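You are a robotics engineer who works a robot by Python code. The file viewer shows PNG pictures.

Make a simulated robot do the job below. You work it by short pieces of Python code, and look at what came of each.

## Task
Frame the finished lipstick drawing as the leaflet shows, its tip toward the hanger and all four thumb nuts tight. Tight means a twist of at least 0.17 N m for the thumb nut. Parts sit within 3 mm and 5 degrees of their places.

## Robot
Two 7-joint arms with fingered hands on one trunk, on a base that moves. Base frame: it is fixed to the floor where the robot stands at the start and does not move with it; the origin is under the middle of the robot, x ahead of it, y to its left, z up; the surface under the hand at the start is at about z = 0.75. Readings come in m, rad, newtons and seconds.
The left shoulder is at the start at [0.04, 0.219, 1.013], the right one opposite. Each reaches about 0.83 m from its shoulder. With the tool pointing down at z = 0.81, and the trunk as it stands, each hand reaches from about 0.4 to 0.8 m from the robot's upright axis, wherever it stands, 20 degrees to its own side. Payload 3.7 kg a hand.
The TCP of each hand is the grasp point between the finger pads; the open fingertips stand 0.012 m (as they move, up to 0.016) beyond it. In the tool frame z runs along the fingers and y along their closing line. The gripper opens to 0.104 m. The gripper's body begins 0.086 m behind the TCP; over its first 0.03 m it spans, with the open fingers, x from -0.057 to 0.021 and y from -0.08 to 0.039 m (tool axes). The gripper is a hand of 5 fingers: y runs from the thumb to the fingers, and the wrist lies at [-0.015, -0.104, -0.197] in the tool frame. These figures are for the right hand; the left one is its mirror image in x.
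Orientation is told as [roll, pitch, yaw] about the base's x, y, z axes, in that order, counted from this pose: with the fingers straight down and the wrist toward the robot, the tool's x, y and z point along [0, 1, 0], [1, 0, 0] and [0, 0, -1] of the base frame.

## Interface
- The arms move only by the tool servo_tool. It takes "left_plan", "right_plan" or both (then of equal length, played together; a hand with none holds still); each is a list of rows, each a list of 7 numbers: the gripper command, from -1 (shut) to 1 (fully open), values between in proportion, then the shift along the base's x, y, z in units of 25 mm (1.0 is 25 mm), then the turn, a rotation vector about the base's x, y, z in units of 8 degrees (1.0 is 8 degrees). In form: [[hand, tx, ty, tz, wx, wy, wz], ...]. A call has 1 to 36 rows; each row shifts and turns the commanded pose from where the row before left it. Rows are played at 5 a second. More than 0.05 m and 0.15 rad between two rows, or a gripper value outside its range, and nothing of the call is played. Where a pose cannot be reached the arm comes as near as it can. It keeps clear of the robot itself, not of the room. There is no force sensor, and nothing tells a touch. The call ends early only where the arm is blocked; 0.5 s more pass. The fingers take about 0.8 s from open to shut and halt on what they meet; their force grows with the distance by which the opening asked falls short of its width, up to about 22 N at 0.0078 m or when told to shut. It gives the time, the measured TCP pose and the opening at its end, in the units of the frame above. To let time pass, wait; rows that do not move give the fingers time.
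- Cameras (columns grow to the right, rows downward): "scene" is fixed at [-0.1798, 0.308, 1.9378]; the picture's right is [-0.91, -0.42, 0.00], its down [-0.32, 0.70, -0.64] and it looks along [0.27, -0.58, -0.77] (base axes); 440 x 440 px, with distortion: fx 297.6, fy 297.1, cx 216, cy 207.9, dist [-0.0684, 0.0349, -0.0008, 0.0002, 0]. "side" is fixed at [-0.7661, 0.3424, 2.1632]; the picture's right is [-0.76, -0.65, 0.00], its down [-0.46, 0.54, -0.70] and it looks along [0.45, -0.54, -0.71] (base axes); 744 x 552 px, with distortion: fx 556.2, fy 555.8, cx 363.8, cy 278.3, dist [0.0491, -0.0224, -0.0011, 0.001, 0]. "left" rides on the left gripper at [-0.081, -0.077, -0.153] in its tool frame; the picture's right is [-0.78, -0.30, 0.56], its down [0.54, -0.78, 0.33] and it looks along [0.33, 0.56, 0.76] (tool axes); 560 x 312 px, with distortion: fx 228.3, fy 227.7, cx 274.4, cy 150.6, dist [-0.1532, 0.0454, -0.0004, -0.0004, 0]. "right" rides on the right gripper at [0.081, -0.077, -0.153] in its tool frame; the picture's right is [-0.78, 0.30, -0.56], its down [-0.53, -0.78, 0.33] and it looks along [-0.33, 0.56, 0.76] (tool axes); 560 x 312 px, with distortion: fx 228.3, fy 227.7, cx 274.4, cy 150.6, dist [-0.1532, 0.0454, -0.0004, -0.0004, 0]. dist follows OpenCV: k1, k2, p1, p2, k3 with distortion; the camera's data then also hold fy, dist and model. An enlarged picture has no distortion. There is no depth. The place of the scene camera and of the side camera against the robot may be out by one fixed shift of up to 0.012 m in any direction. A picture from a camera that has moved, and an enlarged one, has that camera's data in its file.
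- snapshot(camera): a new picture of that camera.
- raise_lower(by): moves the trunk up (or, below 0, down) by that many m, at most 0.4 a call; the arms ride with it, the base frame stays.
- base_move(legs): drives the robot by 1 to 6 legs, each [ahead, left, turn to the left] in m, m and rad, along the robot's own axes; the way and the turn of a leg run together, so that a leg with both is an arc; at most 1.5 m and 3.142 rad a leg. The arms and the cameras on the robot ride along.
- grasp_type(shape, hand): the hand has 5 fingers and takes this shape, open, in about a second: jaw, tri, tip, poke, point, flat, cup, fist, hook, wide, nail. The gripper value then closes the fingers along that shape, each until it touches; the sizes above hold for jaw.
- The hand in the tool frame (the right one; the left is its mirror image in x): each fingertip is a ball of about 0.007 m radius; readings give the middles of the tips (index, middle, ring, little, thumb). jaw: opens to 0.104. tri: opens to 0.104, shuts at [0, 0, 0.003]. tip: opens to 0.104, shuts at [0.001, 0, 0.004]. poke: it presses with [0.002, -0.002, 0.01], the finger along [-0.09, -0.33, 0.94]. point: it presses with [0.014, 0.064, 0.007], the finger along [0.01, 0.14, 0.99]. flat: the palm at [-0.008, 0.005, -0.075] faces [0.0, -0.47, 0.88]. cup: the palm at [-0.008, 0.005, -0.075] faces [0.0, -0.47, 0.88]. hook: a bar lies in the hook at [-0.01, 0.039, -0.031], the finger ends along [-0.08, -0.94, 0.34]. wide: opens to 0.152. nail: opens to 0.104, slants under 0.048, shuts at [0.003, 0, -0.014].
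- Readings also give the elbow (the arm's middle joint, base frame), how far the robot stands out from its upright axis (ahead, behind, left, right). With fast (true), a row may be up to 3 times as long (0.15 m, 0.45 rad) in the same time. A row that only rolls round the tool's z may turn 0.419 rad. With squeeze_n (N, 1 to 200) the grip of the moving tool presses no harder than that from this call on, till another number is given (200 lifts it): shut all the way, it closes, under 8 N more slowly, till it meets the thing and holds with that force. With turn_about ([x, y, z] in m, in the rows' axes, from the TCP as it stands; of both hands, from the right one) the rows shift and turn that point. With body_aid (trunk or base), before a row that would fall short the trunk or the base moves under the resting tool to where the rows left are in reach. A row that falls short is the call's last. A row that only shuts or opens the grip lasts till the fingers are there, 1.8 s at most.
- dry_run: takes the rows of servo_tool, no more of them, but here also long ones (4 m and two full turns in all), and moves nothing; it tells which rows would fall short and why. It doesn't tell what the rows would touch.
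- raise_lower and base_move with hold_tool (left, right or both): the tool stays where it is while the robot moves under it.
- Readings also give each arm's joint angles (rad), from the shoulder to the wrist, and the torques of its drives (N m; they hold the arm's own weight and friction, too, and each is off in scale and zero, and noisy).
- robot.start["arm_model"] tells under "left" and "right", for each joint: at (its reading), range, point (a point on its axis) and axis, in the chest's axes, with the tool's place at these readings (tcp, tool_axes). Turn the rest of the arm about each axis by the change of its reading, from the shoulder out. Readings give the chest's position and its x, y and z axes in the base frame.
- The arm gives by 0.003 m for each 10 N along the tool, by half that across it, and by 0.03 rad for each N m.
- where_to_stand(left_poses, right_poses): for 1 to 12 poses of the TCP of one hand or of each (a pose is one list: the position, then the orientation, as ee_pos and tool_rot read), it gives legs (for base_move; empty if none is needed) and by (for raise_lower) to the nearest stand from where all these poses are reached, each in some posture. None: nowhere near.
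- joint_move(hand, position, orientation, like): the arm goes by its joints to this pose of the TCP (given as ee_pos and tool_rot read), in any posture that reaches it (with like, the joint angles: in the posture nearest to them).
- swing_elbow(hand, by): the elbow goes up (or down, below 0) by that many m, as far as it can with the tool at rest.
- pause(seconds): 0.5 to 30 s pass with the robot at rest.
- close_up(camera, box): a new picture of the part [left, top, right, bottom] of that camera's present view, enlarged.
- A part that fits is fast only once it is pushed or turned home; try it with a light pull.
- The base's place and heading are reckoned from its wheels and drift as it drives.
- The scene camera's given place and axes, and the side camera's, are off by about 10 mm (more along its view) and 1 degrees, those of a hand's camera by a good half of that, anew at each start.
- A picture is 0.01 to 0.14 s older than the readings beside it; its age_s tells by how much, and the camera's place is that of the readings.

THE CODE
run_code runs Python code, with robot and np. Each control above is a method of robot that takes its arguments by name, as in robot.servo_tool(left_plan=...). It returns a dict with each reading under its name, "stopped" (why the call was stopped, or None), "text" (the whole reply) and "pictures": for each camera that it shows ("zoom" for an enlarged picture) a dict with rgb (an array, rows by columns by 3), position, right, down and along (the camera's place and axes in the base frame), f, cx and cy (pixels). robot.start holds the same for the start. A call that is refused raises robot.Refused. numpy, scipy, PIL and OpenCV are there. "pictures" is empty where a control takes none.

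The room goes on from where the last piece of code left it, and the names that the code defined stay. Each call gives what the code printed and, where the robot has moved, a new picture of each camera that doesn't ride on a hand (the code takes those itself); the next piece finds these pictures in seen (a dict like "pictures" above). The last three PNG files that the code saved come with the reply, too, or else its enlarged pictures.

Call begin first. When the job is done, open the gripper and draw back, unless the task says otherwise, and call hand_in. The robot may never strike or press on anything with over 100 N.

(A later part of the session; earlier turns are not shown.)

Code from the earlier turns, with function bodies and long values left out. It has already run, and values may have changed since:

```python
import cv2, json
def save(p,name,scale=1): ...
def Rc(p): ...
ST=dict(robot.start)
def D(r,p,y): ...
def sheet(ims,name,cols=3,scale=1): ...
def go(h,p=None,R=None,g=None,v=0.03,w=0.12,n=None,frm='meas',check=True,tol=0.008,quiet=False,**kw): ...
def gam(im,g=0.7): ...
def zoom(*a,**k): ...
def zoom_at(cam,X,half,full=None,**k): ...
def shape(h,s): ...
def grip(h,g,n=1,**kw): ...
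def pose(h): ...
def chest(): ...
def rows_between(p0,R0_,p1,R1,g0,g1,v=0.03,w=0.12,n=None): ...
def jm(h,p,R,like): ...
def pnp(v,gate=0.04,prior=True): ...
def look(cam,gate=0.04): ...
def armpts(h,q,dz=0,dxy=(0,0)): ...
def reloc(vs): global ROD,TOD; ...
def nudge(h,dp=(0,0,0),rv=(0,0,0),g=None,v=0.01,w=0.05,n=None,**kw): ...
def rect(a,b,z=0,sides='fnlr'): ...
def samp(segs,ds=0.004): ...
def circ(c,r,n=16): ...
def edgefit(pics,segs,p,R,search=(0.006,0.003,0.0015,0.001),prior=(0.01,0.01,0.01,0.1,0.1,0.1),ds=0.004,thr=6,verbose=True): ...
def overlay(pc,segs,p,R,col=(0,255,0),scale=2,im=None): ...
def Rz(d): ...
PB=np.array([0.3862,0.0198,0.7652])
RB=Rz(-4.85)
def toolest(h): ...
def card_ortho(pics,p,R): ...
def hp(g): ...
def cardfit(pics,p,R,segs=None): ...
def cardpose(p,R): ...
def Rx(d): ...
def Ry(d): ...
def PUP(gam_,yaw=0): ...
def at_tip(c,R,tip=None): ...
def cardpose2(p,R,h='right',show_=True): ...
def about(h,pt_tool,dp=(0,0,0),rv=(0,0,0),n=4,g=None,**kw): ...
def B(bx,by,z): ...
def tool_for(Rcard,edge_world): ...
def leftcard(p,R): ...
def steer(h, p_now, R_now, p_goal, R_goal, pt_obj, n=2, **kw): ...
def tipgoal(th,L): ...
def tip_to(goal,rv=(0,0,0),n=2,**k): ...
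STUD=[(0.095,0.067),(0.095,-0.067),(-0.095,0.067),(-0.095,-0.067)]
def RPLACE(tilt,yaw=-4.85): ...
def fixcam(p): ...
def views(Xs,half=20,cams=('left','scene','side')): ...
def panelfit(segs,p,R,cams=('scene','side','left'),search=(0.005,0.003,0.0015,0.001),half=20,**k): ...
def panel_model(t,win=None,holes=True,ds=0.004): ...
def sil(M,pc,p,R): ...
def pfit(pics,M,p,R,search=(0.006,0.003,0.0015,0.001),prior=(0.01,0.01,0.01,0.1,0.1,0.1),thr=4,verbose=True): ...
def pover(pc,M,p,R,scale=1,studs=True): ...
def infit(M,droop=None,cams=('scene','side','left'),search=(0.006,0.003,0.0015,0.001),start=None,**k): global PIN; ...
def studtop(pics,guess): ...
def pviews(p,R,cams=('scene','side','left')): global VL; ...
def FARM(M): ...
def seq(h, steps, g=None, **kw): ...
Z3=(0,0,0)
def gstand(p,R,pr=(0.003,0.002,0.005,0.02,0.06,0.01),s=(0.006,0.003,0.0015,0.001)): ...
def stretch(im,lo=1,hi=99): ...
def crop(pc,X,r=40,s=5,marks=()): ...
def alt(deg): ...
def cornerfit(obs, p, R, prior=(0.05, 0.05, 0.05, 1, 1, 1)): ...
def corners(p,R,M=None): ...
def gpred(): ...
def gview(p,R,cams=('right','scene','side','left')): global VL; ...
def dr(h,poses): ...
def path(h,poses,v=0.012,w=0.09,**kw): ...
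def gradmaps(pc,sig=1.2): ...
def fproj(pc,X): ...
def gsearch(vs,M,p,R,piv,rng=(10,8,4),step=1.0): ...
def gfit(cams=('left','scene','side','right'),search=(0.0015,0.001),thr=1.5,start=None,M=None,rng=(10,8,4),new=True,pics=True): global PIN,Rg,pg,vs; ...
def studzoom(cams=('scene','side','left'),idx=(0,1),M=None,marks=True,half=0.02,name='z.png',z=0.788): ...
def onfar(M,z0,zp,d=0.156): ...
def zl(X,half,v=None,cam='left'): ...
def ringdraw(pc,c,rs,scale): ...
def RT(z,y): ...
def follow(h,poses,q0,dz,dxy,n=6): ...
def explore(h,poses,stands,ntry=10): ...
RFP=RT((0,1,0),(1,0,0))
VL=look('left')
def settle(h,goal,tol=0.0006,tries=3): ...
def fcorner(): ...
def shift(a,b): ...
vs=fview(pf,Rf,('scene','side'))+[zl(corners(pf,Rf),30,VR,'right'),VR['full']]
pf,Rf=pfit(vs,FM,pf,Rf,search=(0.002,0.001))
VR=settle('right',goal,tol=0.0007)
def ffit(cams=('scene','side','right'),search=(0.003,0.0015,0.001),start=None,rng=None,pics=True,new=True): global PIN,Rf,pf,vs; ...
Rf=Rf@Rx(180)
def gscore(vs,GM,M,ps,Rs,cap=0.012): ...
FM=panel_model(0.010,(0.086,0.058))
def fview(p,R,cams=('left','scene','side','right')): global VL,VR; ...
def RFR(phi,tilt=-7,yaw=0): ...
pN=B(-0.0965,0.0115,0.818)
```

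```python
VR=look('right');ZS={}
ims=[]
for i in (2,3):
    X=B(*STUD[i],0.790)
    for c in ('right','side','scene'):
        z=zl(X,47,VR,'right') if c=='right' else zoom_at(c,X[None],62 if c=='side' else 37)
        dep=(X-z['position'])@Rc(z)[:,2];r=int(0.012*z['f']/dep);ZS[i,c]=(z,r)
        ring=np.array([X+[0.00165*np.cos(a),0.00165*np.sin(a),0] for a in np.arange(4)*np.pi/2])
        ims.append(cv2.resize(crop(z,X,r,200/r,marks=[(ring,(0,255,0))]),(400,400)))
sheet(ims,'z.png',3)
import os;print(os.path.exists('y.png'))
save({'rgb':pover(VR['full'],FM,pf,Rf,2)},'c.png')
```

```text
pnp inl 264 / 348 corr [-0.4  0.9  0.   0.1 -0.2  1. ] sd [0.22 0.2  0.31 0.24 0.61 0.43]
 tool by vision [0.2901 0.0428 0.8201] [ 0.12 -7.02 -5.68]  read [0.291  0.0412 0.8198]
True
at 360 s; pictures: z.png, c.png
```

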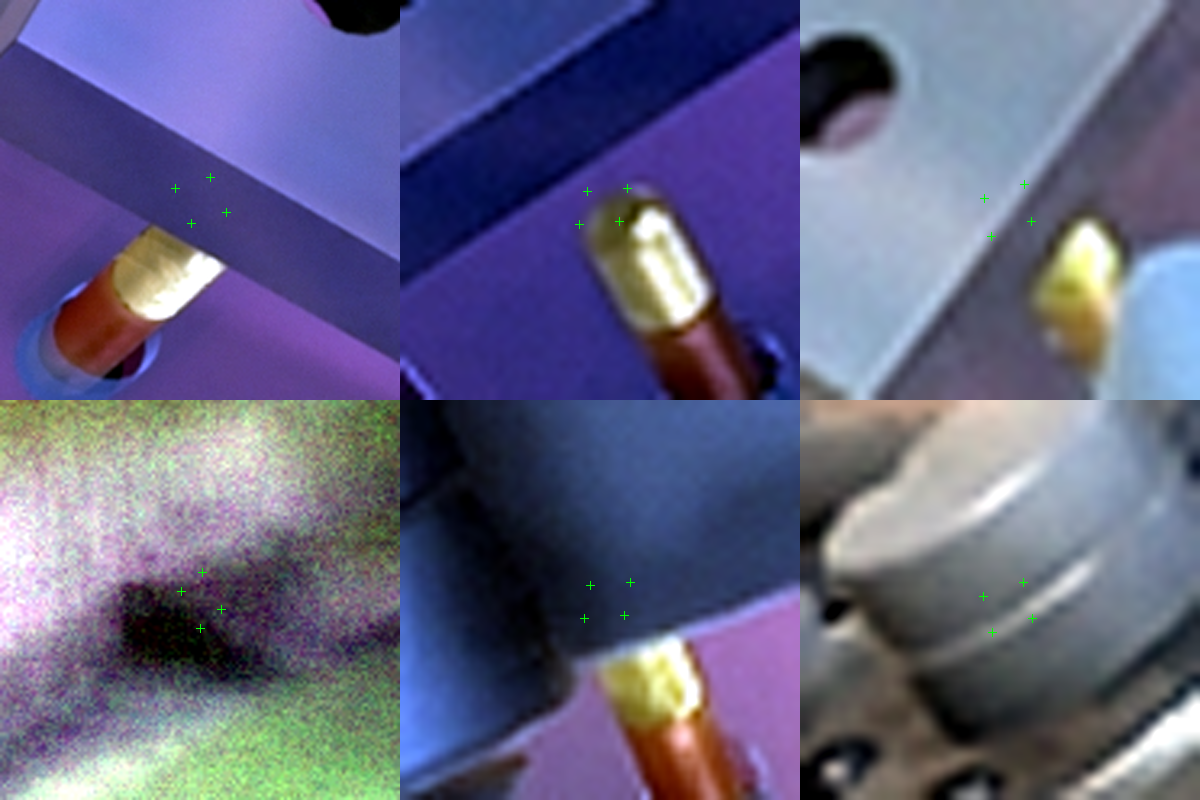

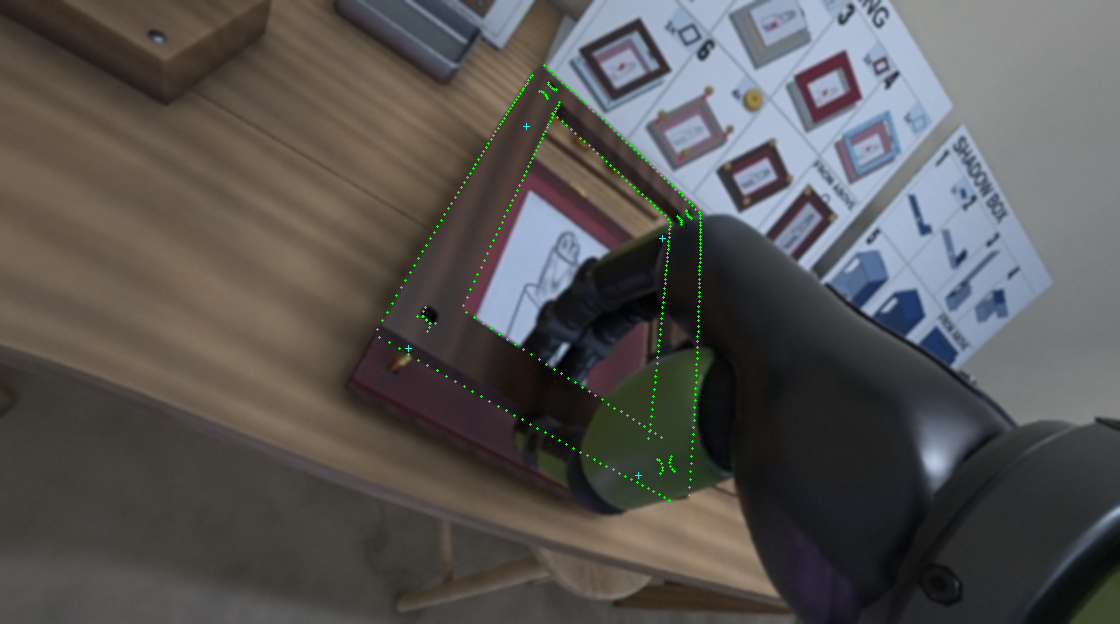

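```python
PB=PB+RB@np.array([-0.0012,0,0])
def studmarks(pc,i):
    X=B(*STUD[i],0.78);d=np.cross([0,0,1],X-pc['position']);d/=np.linalg.norm(d)
    return np.array([B(*STUD[i],z)+s*0.0025*d for z in(0.771,0.776,0.781,0.787) for s in(1,-1)]+[B(*STUD[i],0.79)])
ims=[]
for k in [(2,'right'),(2,'side'),(3,'side')]:
    z,r=ZS[k];ims.append(cv2.resize(crop(z,B(*STUD[k[0]],0.782),r,200/r,marks=[(studmarks(z,k[0]),(0,255,0))]),(400,400)))
z=zl(B(*STUD[1],0.78),47);X=B(*STUD[1],0.778);r=int(0.012*z['f']/((X-z['position'])@Rc(z)[:,2]));ims.append(cv2.resize(crop(z,X,r,200/r,marks=[(studmarks(z,1),(0,255,0))]),(400,400)))
sheet(ims,'z.png',4)
```

```text
at 360 s; pictures: z.png
```

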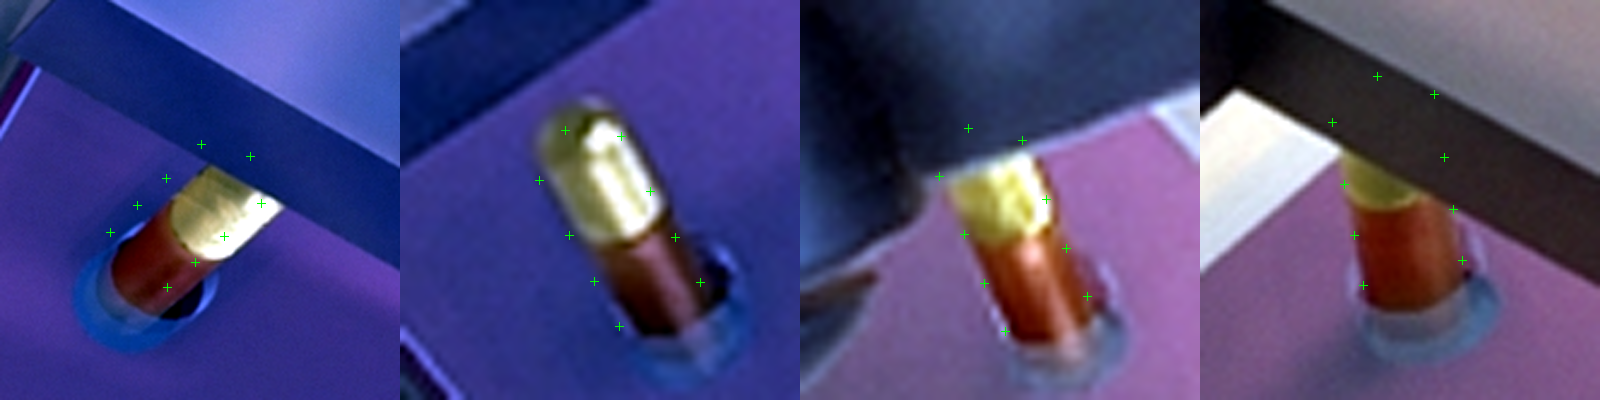

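```python
PB=PB+RB@np.array([0,-0.0005,0])
steer('right',pf,Rf,B(0.095,0,0.794),RB@Ry(1.5),FARM(FM),n=4)
ffit(rng=(3,3,4.5),cams=('left','scene','side','right'),pics=False)
```

```text
right at [0.2901 0.038  0.8088] err mm [-0.2  2.4  1.4] deg [ 0.01 -0.09 -0.07] open 0.0169
pnp inl 221 / 267 corr [-0.8 -0.7 -0.5  0.4  0.2  0.3] sd [0.28 0.36 0.49 0.4  1.08 0.61]
 tool by vision [0.3819 0.1779 0.9797] [  0.07  -5.02 -14.97]  read [0.3826 0.1785 0.9799]
 search [np.float64(2.39), np.float64(2.39), np.float64(2.39), np.float64(2.38), np.float64(2.36), np.float64(2.22)] median 1.24
fit board-frame [-0.0005 -0.0032  0.0371] rpy [-0.66  1.08 -0.88] [('le', 179, 259), ('sc', 190, 321), ('si', 217, 291), ('ri', 162, 255)]
 bar point in tool mm [-0.9 -0.8  4.9] rot in tool deg [5.4 1.5 0. ]
 holes-studtips [[0.4, -4.7, 4.7], [-1.6, -4.7, 6.2], [0.5, -1.8, 8.3], [-1.6, -1.8, 9.8]]
at 362 s; pictures: scene, side, 1696_zoom.png, 1698_zoom.png, 1699_zoom.png
```

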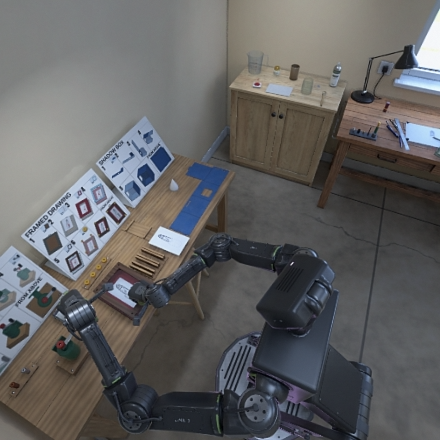

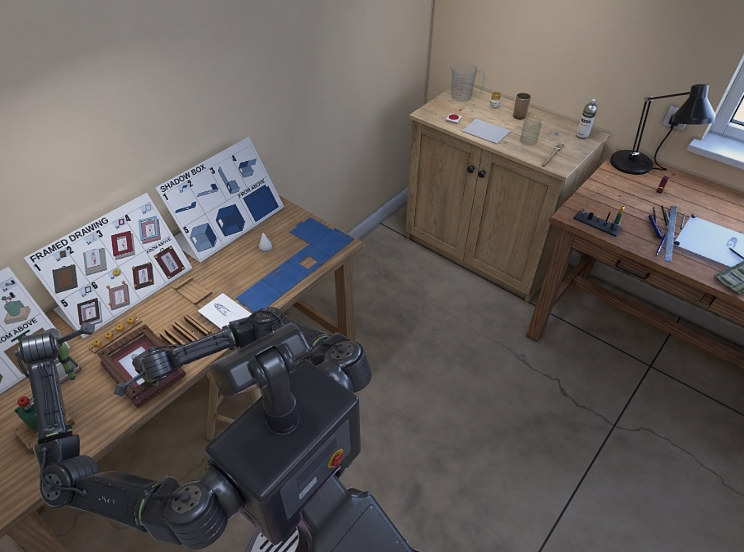

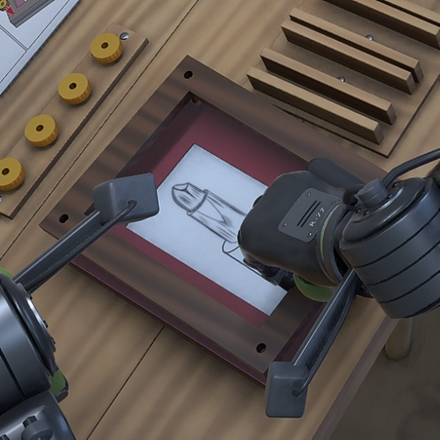

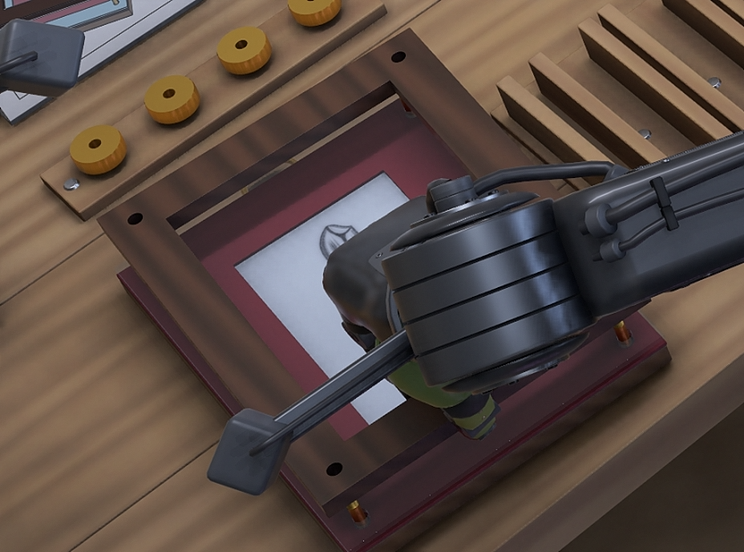

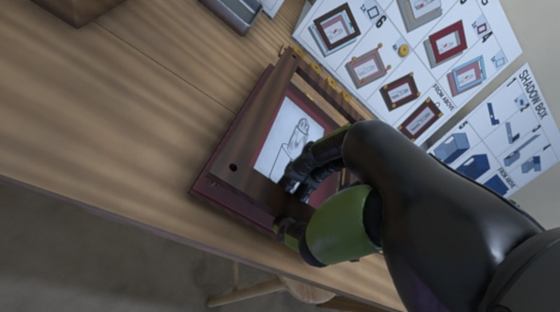

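```python
p_,R_=steer('right',pf,Rf,B(0.095,0,0.793),RB@Ry(1.5),FARM(FM),n=2)
seq('right',[((0,0,-2),Z3,None)]*3)
ffit(rng=(3,3,3),cams=('left','scene','side','right'),pics=True)
```

```text
right at [0.2895 0.039  0.808 ] err mm [-1.5  1.8  1.6] deg [-0.24 -0.02 -0.34] open 0.0169
right at [0.2916 0.0388 0.8018] err [0.6 1.6 1.4] open 0.0169
pnp inl 215 / 254 corr [-0.8 -0.9 -0.3  0.6  0.5  0.4] sd [0.28 0.36 0.5  0.4  1.08 0.62]
 tool by vision [0.3819 0.1778 0.9798] [  0.08  -5.   -14.97]  read [0.3827 0.1786 0.9798]
 search [np.float64(2.33), np.float64(2.32), np.float64(2.31), np.float64(2.3), np.float64(2.08), np.float64(2.05)] median 1.33
fit board-frame [-0.0001 -0.0004  0.0302] rpy [-0.23  1.07 -0.46] [('le', 163, 269), ('sc', 154, 325), ('si', 199, 280), ('ri', 144, 267)]
 bar point in tool mm [-1.5 -2.1  4.2] rot in tool deg [5.  1.5 0.2]
 holes-studtips [[0.3, -1.1, -1.7], [-0.7, -1.1, -1.1], [0.4, 0.4, 1.9], [-0.7, 0.4, 2.4]]
at 364 s; pictures: scene, side, a.png, b.png, c.png
```

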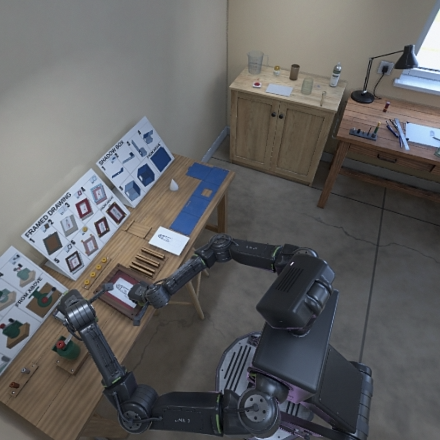

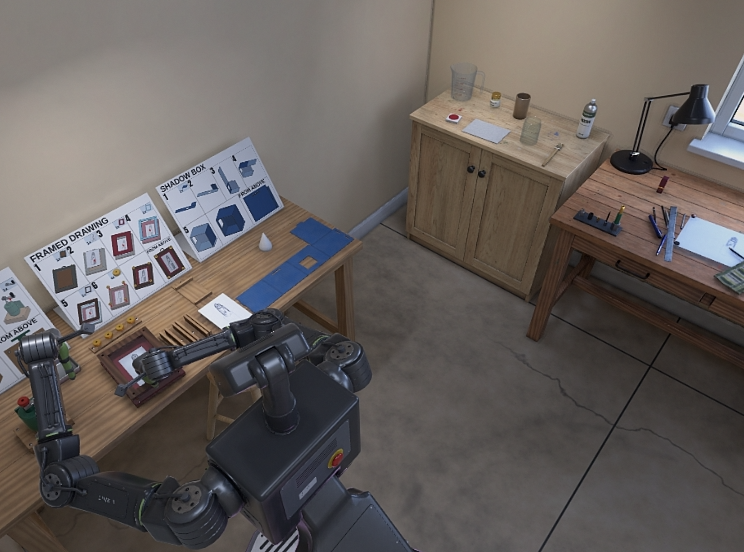

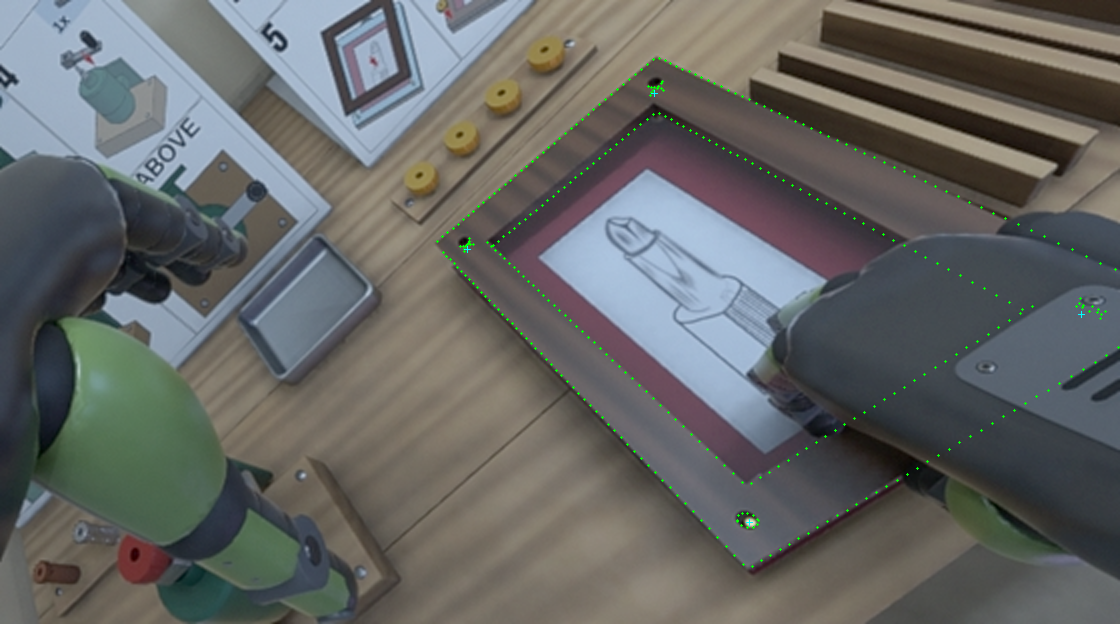

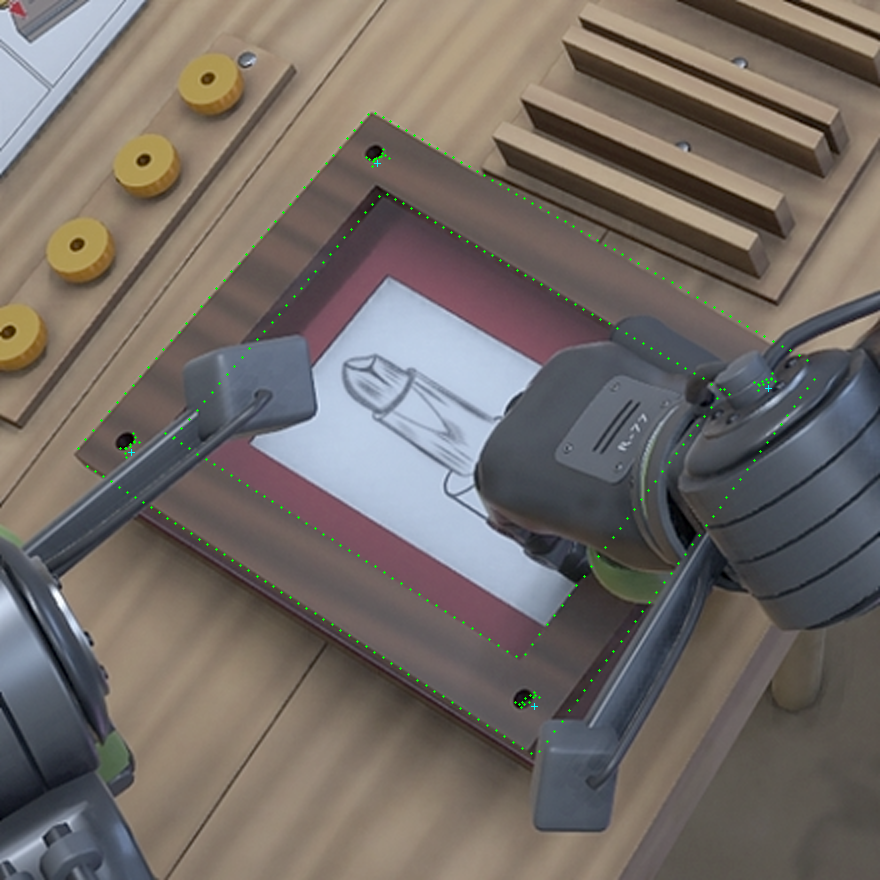

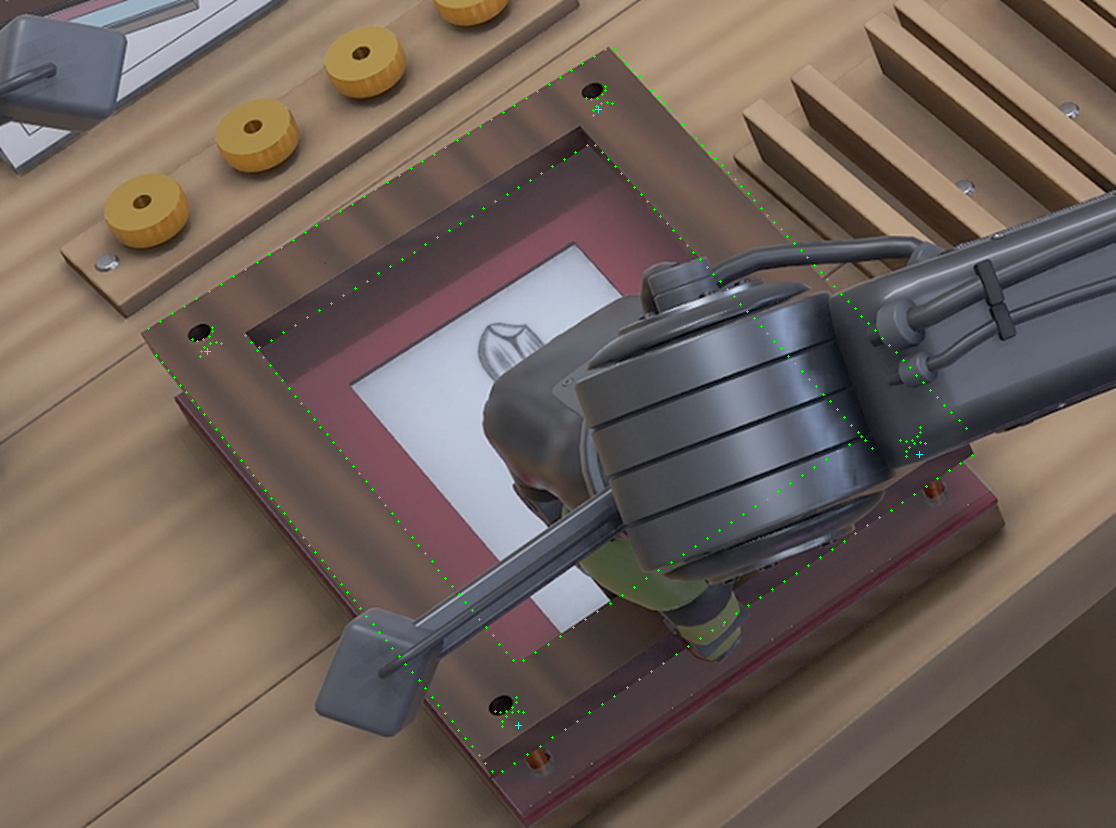

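```python
seq('right',[((0,0,-1.75),Z3,None)]*4)
ffit(rng=(3,3,3),cams=('left','scene','side','right'),pics=False)
save({'rgb':pover(vs[0],FM,pf,Rf,2)},'a.png');save({'rgb':pover(vs[2],FM,pf,Rf,1.5)},'b.png')
```

```text
right at [0.2905 0.0379 0.7949] err [-0.5  0.7  1.5] open 0.0168
pnp inl 225 / 271 corr [-0.9 -0.7 -0.6  0.4  0.1  0.3] sd [0.27 0.37 0.49 0.4  1.06 0.63]
 tool by vision [0.3819 0.1779 0.9796] [  0.07  -5.03 -14.97]  read [0.3827 0.1785 0.9798]
 search [np.float64(2.26), np.float64(2.25), np.float64(2.24), np.float64(1.95), np.float64(1.95), np.float64(1.93)] median 1.37
fit board-frame [-0.0002 -0.0009  0.0241] rpy [-0.19  0.64 -0.24] [('le', 151, 260), ('sc', 121, 313), ('si', 200, 296), ('ri', 164, 268)]
 bar point in tool mm [-1.3 -1.   4.5] rot in tool deg [ 4.7  1.5 -0.1]
 holes-studtips [[0.1, -1.4, -7.0], [-0.5, -1.4, -6.6], [0.1, -0.6, -4.9], [-0.5, -0.6, -4.5]]
at 365 s; pictures: scene, side, a.png, b.png
```

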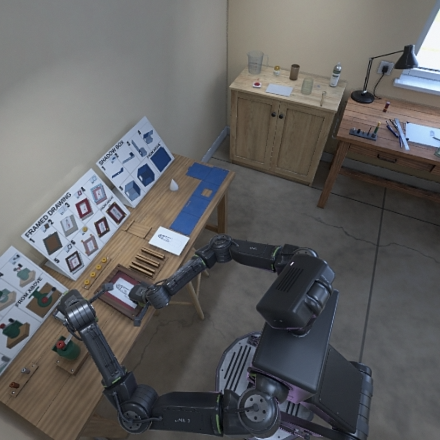

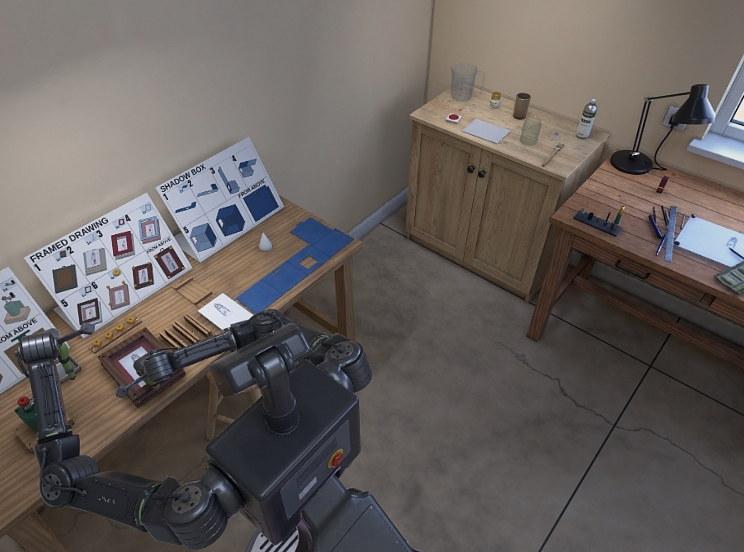

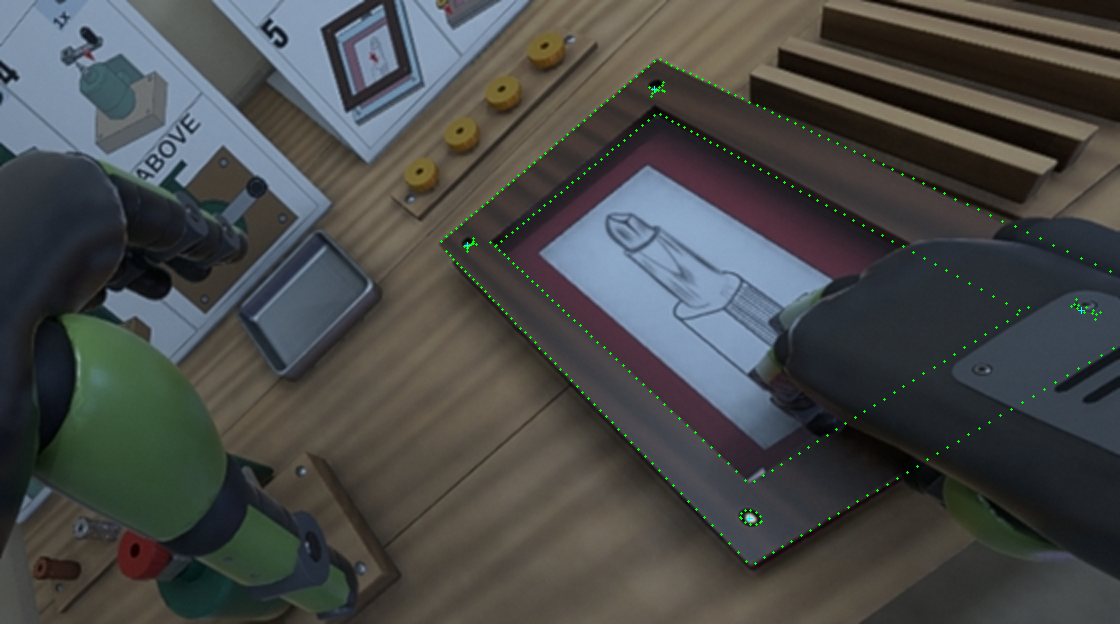

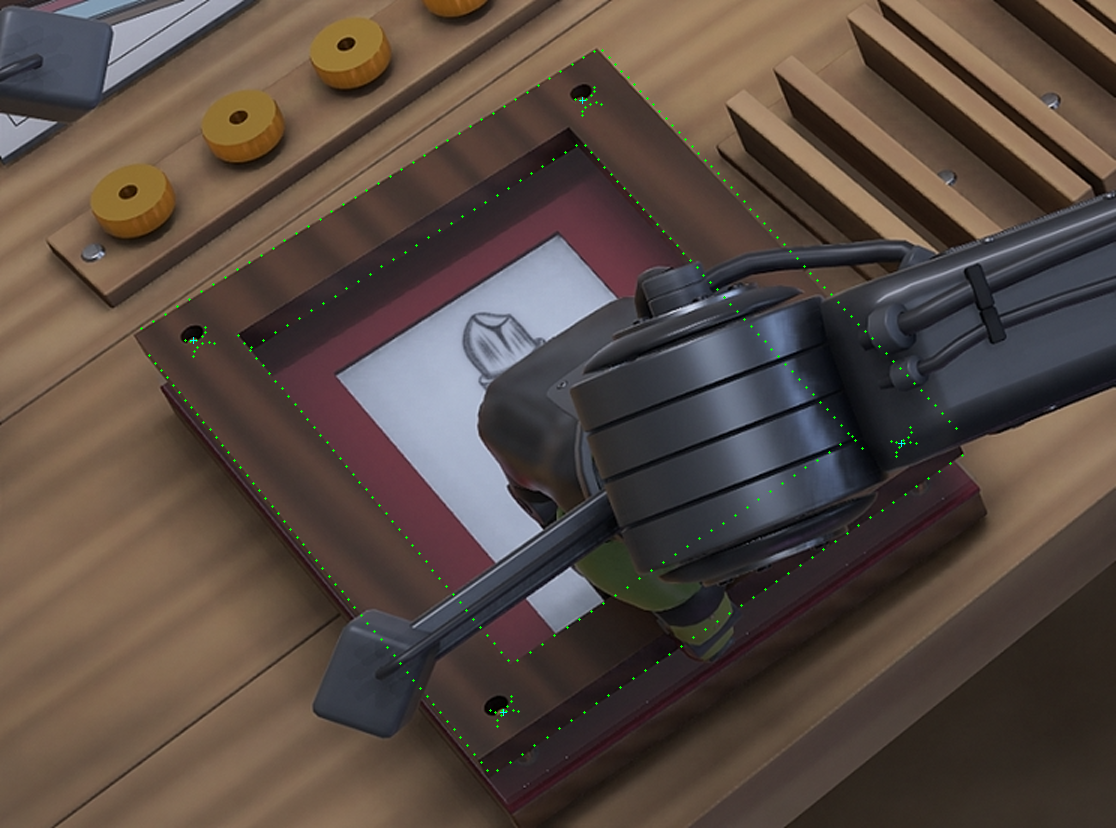

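```python
seq('right',[((0,0.1,-2.0),(0,0.15,0),None)]*5)
P,T=toolest('right');print(P)
grip('right',-0.62,n=2);grip('right',-0.45,n=2)
nudge('right',(0,0,0.05),v=0.012)
ffit(start=(B(0,0,0.7752),RB),cams=('left','scene','side','right'),pics=False)
save({'rgb':pover(vs[0],FM,pf,Rf,2)},'a.png');save({'rgb':pover(vs[2],FM,pf,Rf,1.5)},'b.png');save({'rgb':pover(vs[3],FM,pf,Rf,2)},'c.png')
```

```text
right at [0.29   0.037  0.7854] err [-1.  -0.7  2. ] open 0.0169
[0.2905 0.0377 0.785 ]
right open 0.0203 [[0.0079, 0.0174, 0.0044], [-0.0088, 0.0182, 0.0035], [-0.0243, -0.0035, -0.0653], [-0.0372, -0.0055, -0.0713], [-0.0005, -0.0188, 0.0027]]
right open 0.0289 [[0.0097, 0.0218, 0.0035], [-0.0082, 0.022, 0.0038], [-0.0253, -0.0063, -0.0582], [-0.0371, -0.0069, -0.0646], [0.0003, -0.0234, 0.0035]]
right at [0.2912 0.0376 0.8347] err mm [ 0.2 -0.1  1.3] deg [-0.14 -0.15 -0.1 ] open 0.0289 elbow [0.0594, -0.2337, 0.9954]
pnp inl 217 / 260 corr [-0.7 -0.6 -0.3  0.2  0.3  0.2] sd [0.24 0.29 0.36 0.32 0.81 0.49]
 tool by vision [0.3819 0.1779 0.9798] [  0.06  -5.02 -15.01]  read [0.3825 0.1784 0.9799]
fit board-frame [-0.0011  0.0001  0.0119] rpy [ 0.01  0.55 -0.01] [('le', 153, 286), ('sc', 140, 271), ('si', 171, 260), ('ri', 171, 308)]
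 bar point in tool mm [ 1.5 -6.3 57.1] rot in tool deg [3.8 1.6 0.1]
 holes-studtips [[-1.1, 0.1, -18.8], [-1.1, 0.1, -18.9], [-1.1, 0.2, -17.0], [-1.1, 0.2, -17.0]]
at 370 s; pictures: scene, side, a.png, b.png, c.png
```

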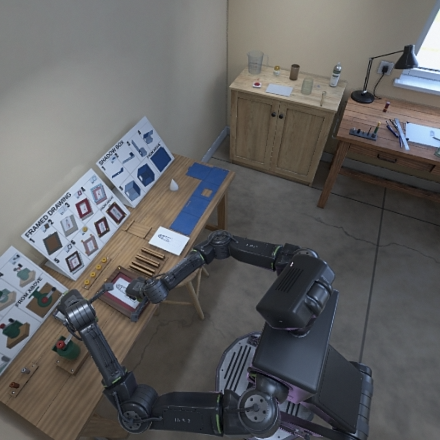

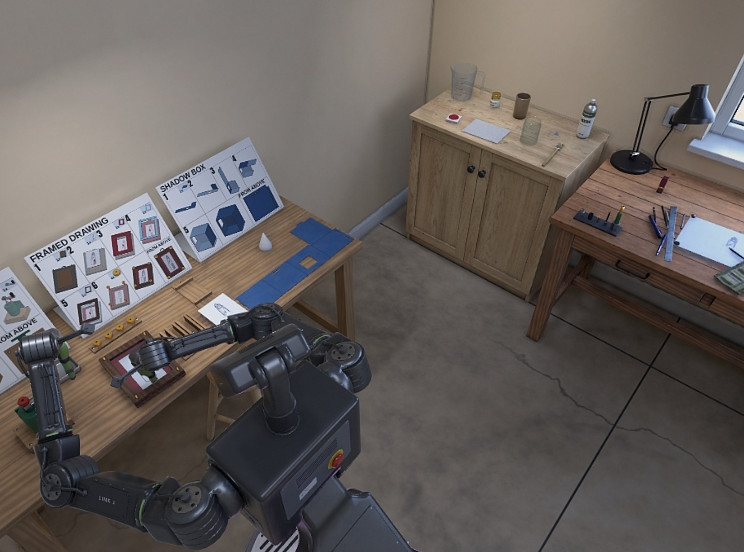

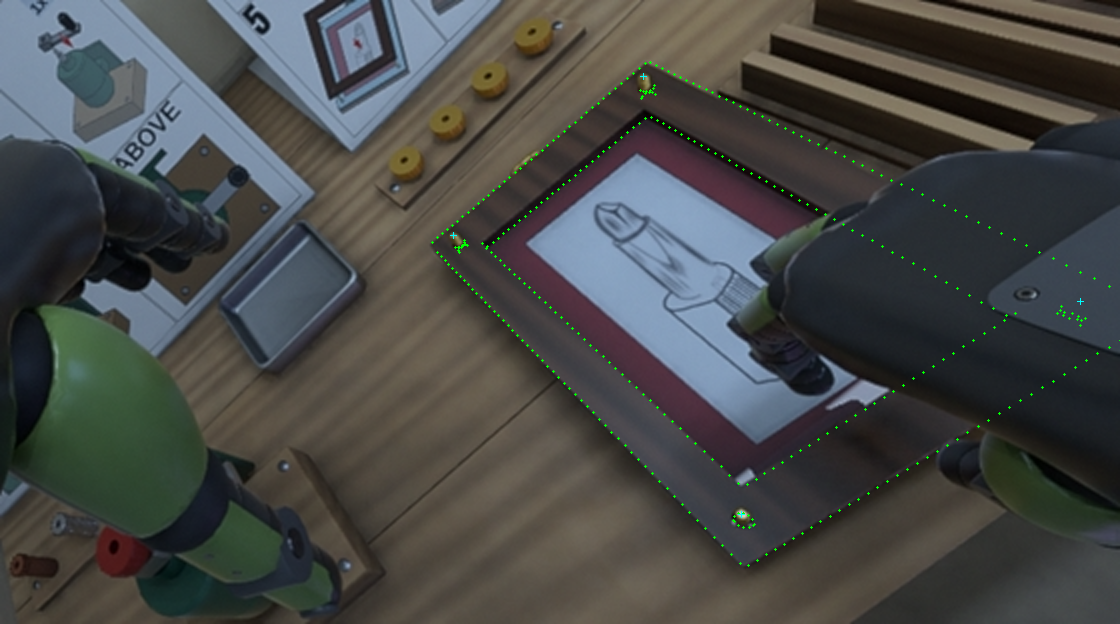

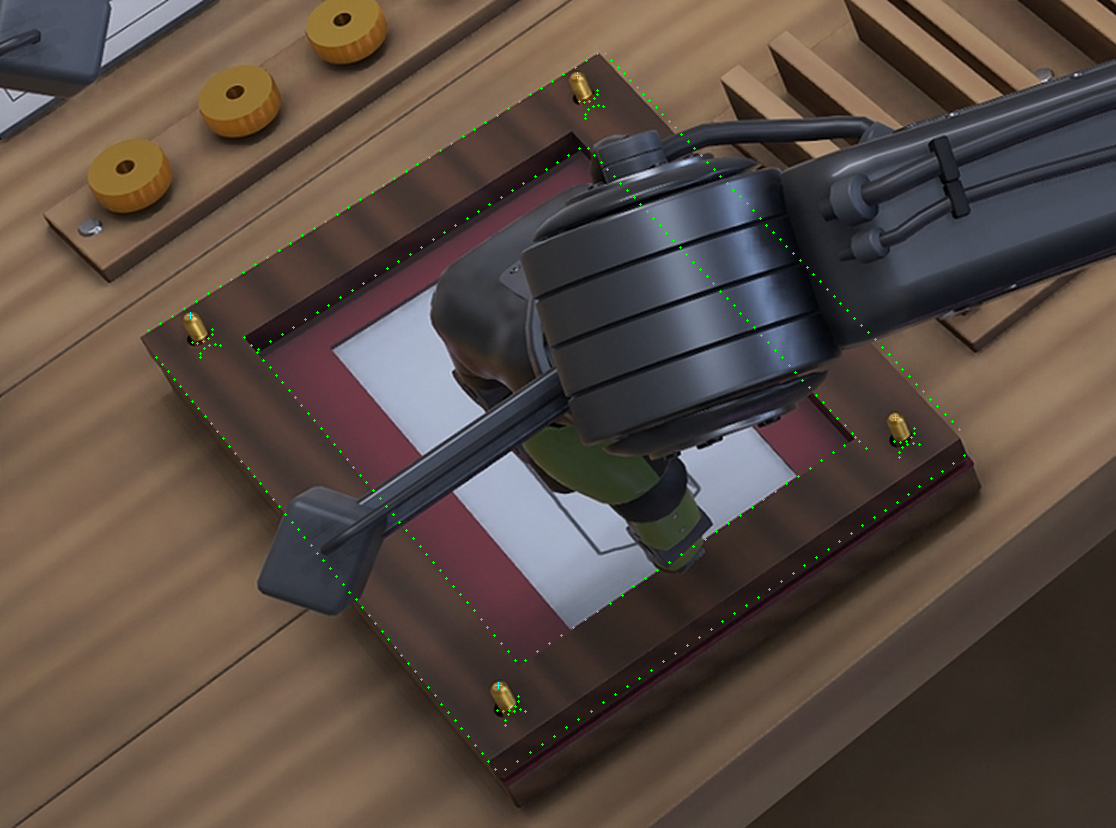

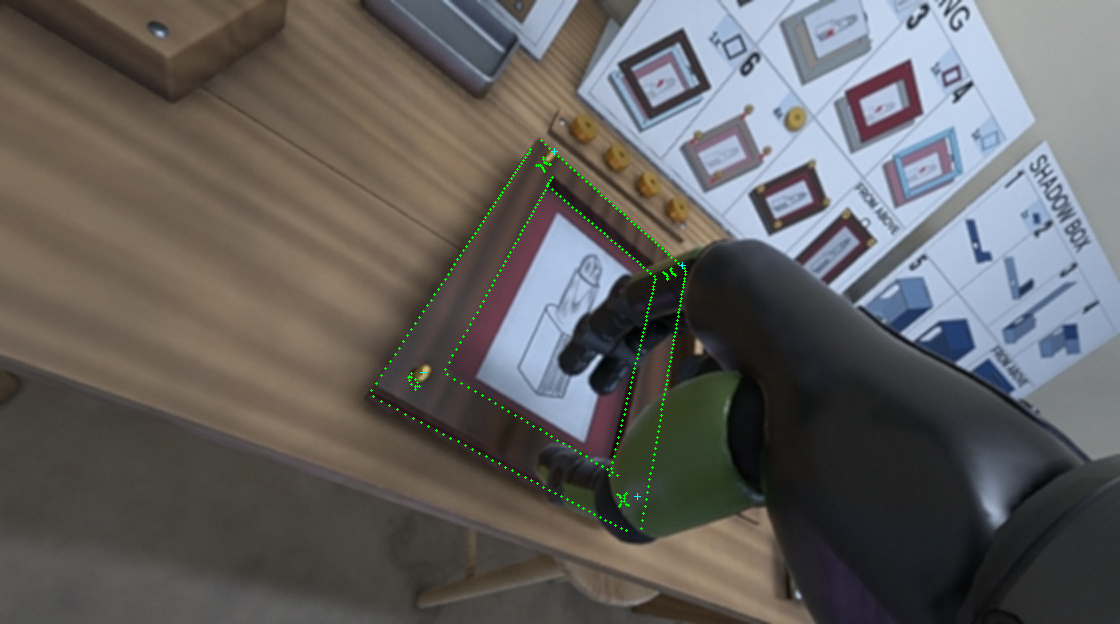

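```python
go('right',(0.30,-0.04,0.93),D(0,-10,10))
VR=look('right');VL=look('left')
ims=[]
for i in range(4):
    for c in ('right','side','left'):
        X=B(*STUD[i],0.778)
        z=zl(X,47,VR,'right') if c=='right' else (zl(X,47) if c=='left' else zoom_at(c,X[None],62))
        dep=(X-z['position'])@Rc(z)[:,2];r=min(150,int(0.026*z['f']/dep))
        a,b=STUD[i];cn=np.array([B(np.sign(a)*0.108,np.sign(b)*0.08,zz) for zz in(0.75,0.7652,0.7702,0.7802)])
        ims.append(cv2.resize(crop({**z,'rgb':gam(z['rgb'],0.6)},X,r,200/r,marks=[(studmarks(z,i)[4:],(0,255,0)),(cn,(0,255,255))]),(400,400)))
sheet(ims,'z.png',3)
save(VR['full'],'a.png',2)
z=zl(np.array([[0.57,0.07,0.76],[0.57,-0.08,0.76],[0.68,0.0,0.85]]),40);save(z,'b.png',2)
```

```text
right at [ 0.2991 -0.0394  0.9288] err mm [-0.9  0.6 -1.2] deg [0.16 0.06 0.03] open 0.0289 elbow [0.042, -0.3351, 1.0278]
pnp inl 330 / 397 corr [-1.4  0.6  0.9 -0.4  0.9 -0. ] sd [0.1  0.27 0.31 0.25 0.57 0.44]
 tool by vision [ 0.2978 -0.0386  0.9299] [ 0.2  -9.93 10.01]  read [ 0.2991 -0.0394  0.9288]
pnp inl 218 / 259 corr [-1.1 -0.3 -0.1  0.4 -0.1  0.3] sd [0.24 0.27 0.36 0.31 0.82 0.46]
 tool by vision [0.3819 0.1772 0.9799] [  0.11  -4.98 -14.98]  read [0.3827 0.1782 0.9798]
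at 371 s; pictures: scene, side, z.png, a.png, b.png
```

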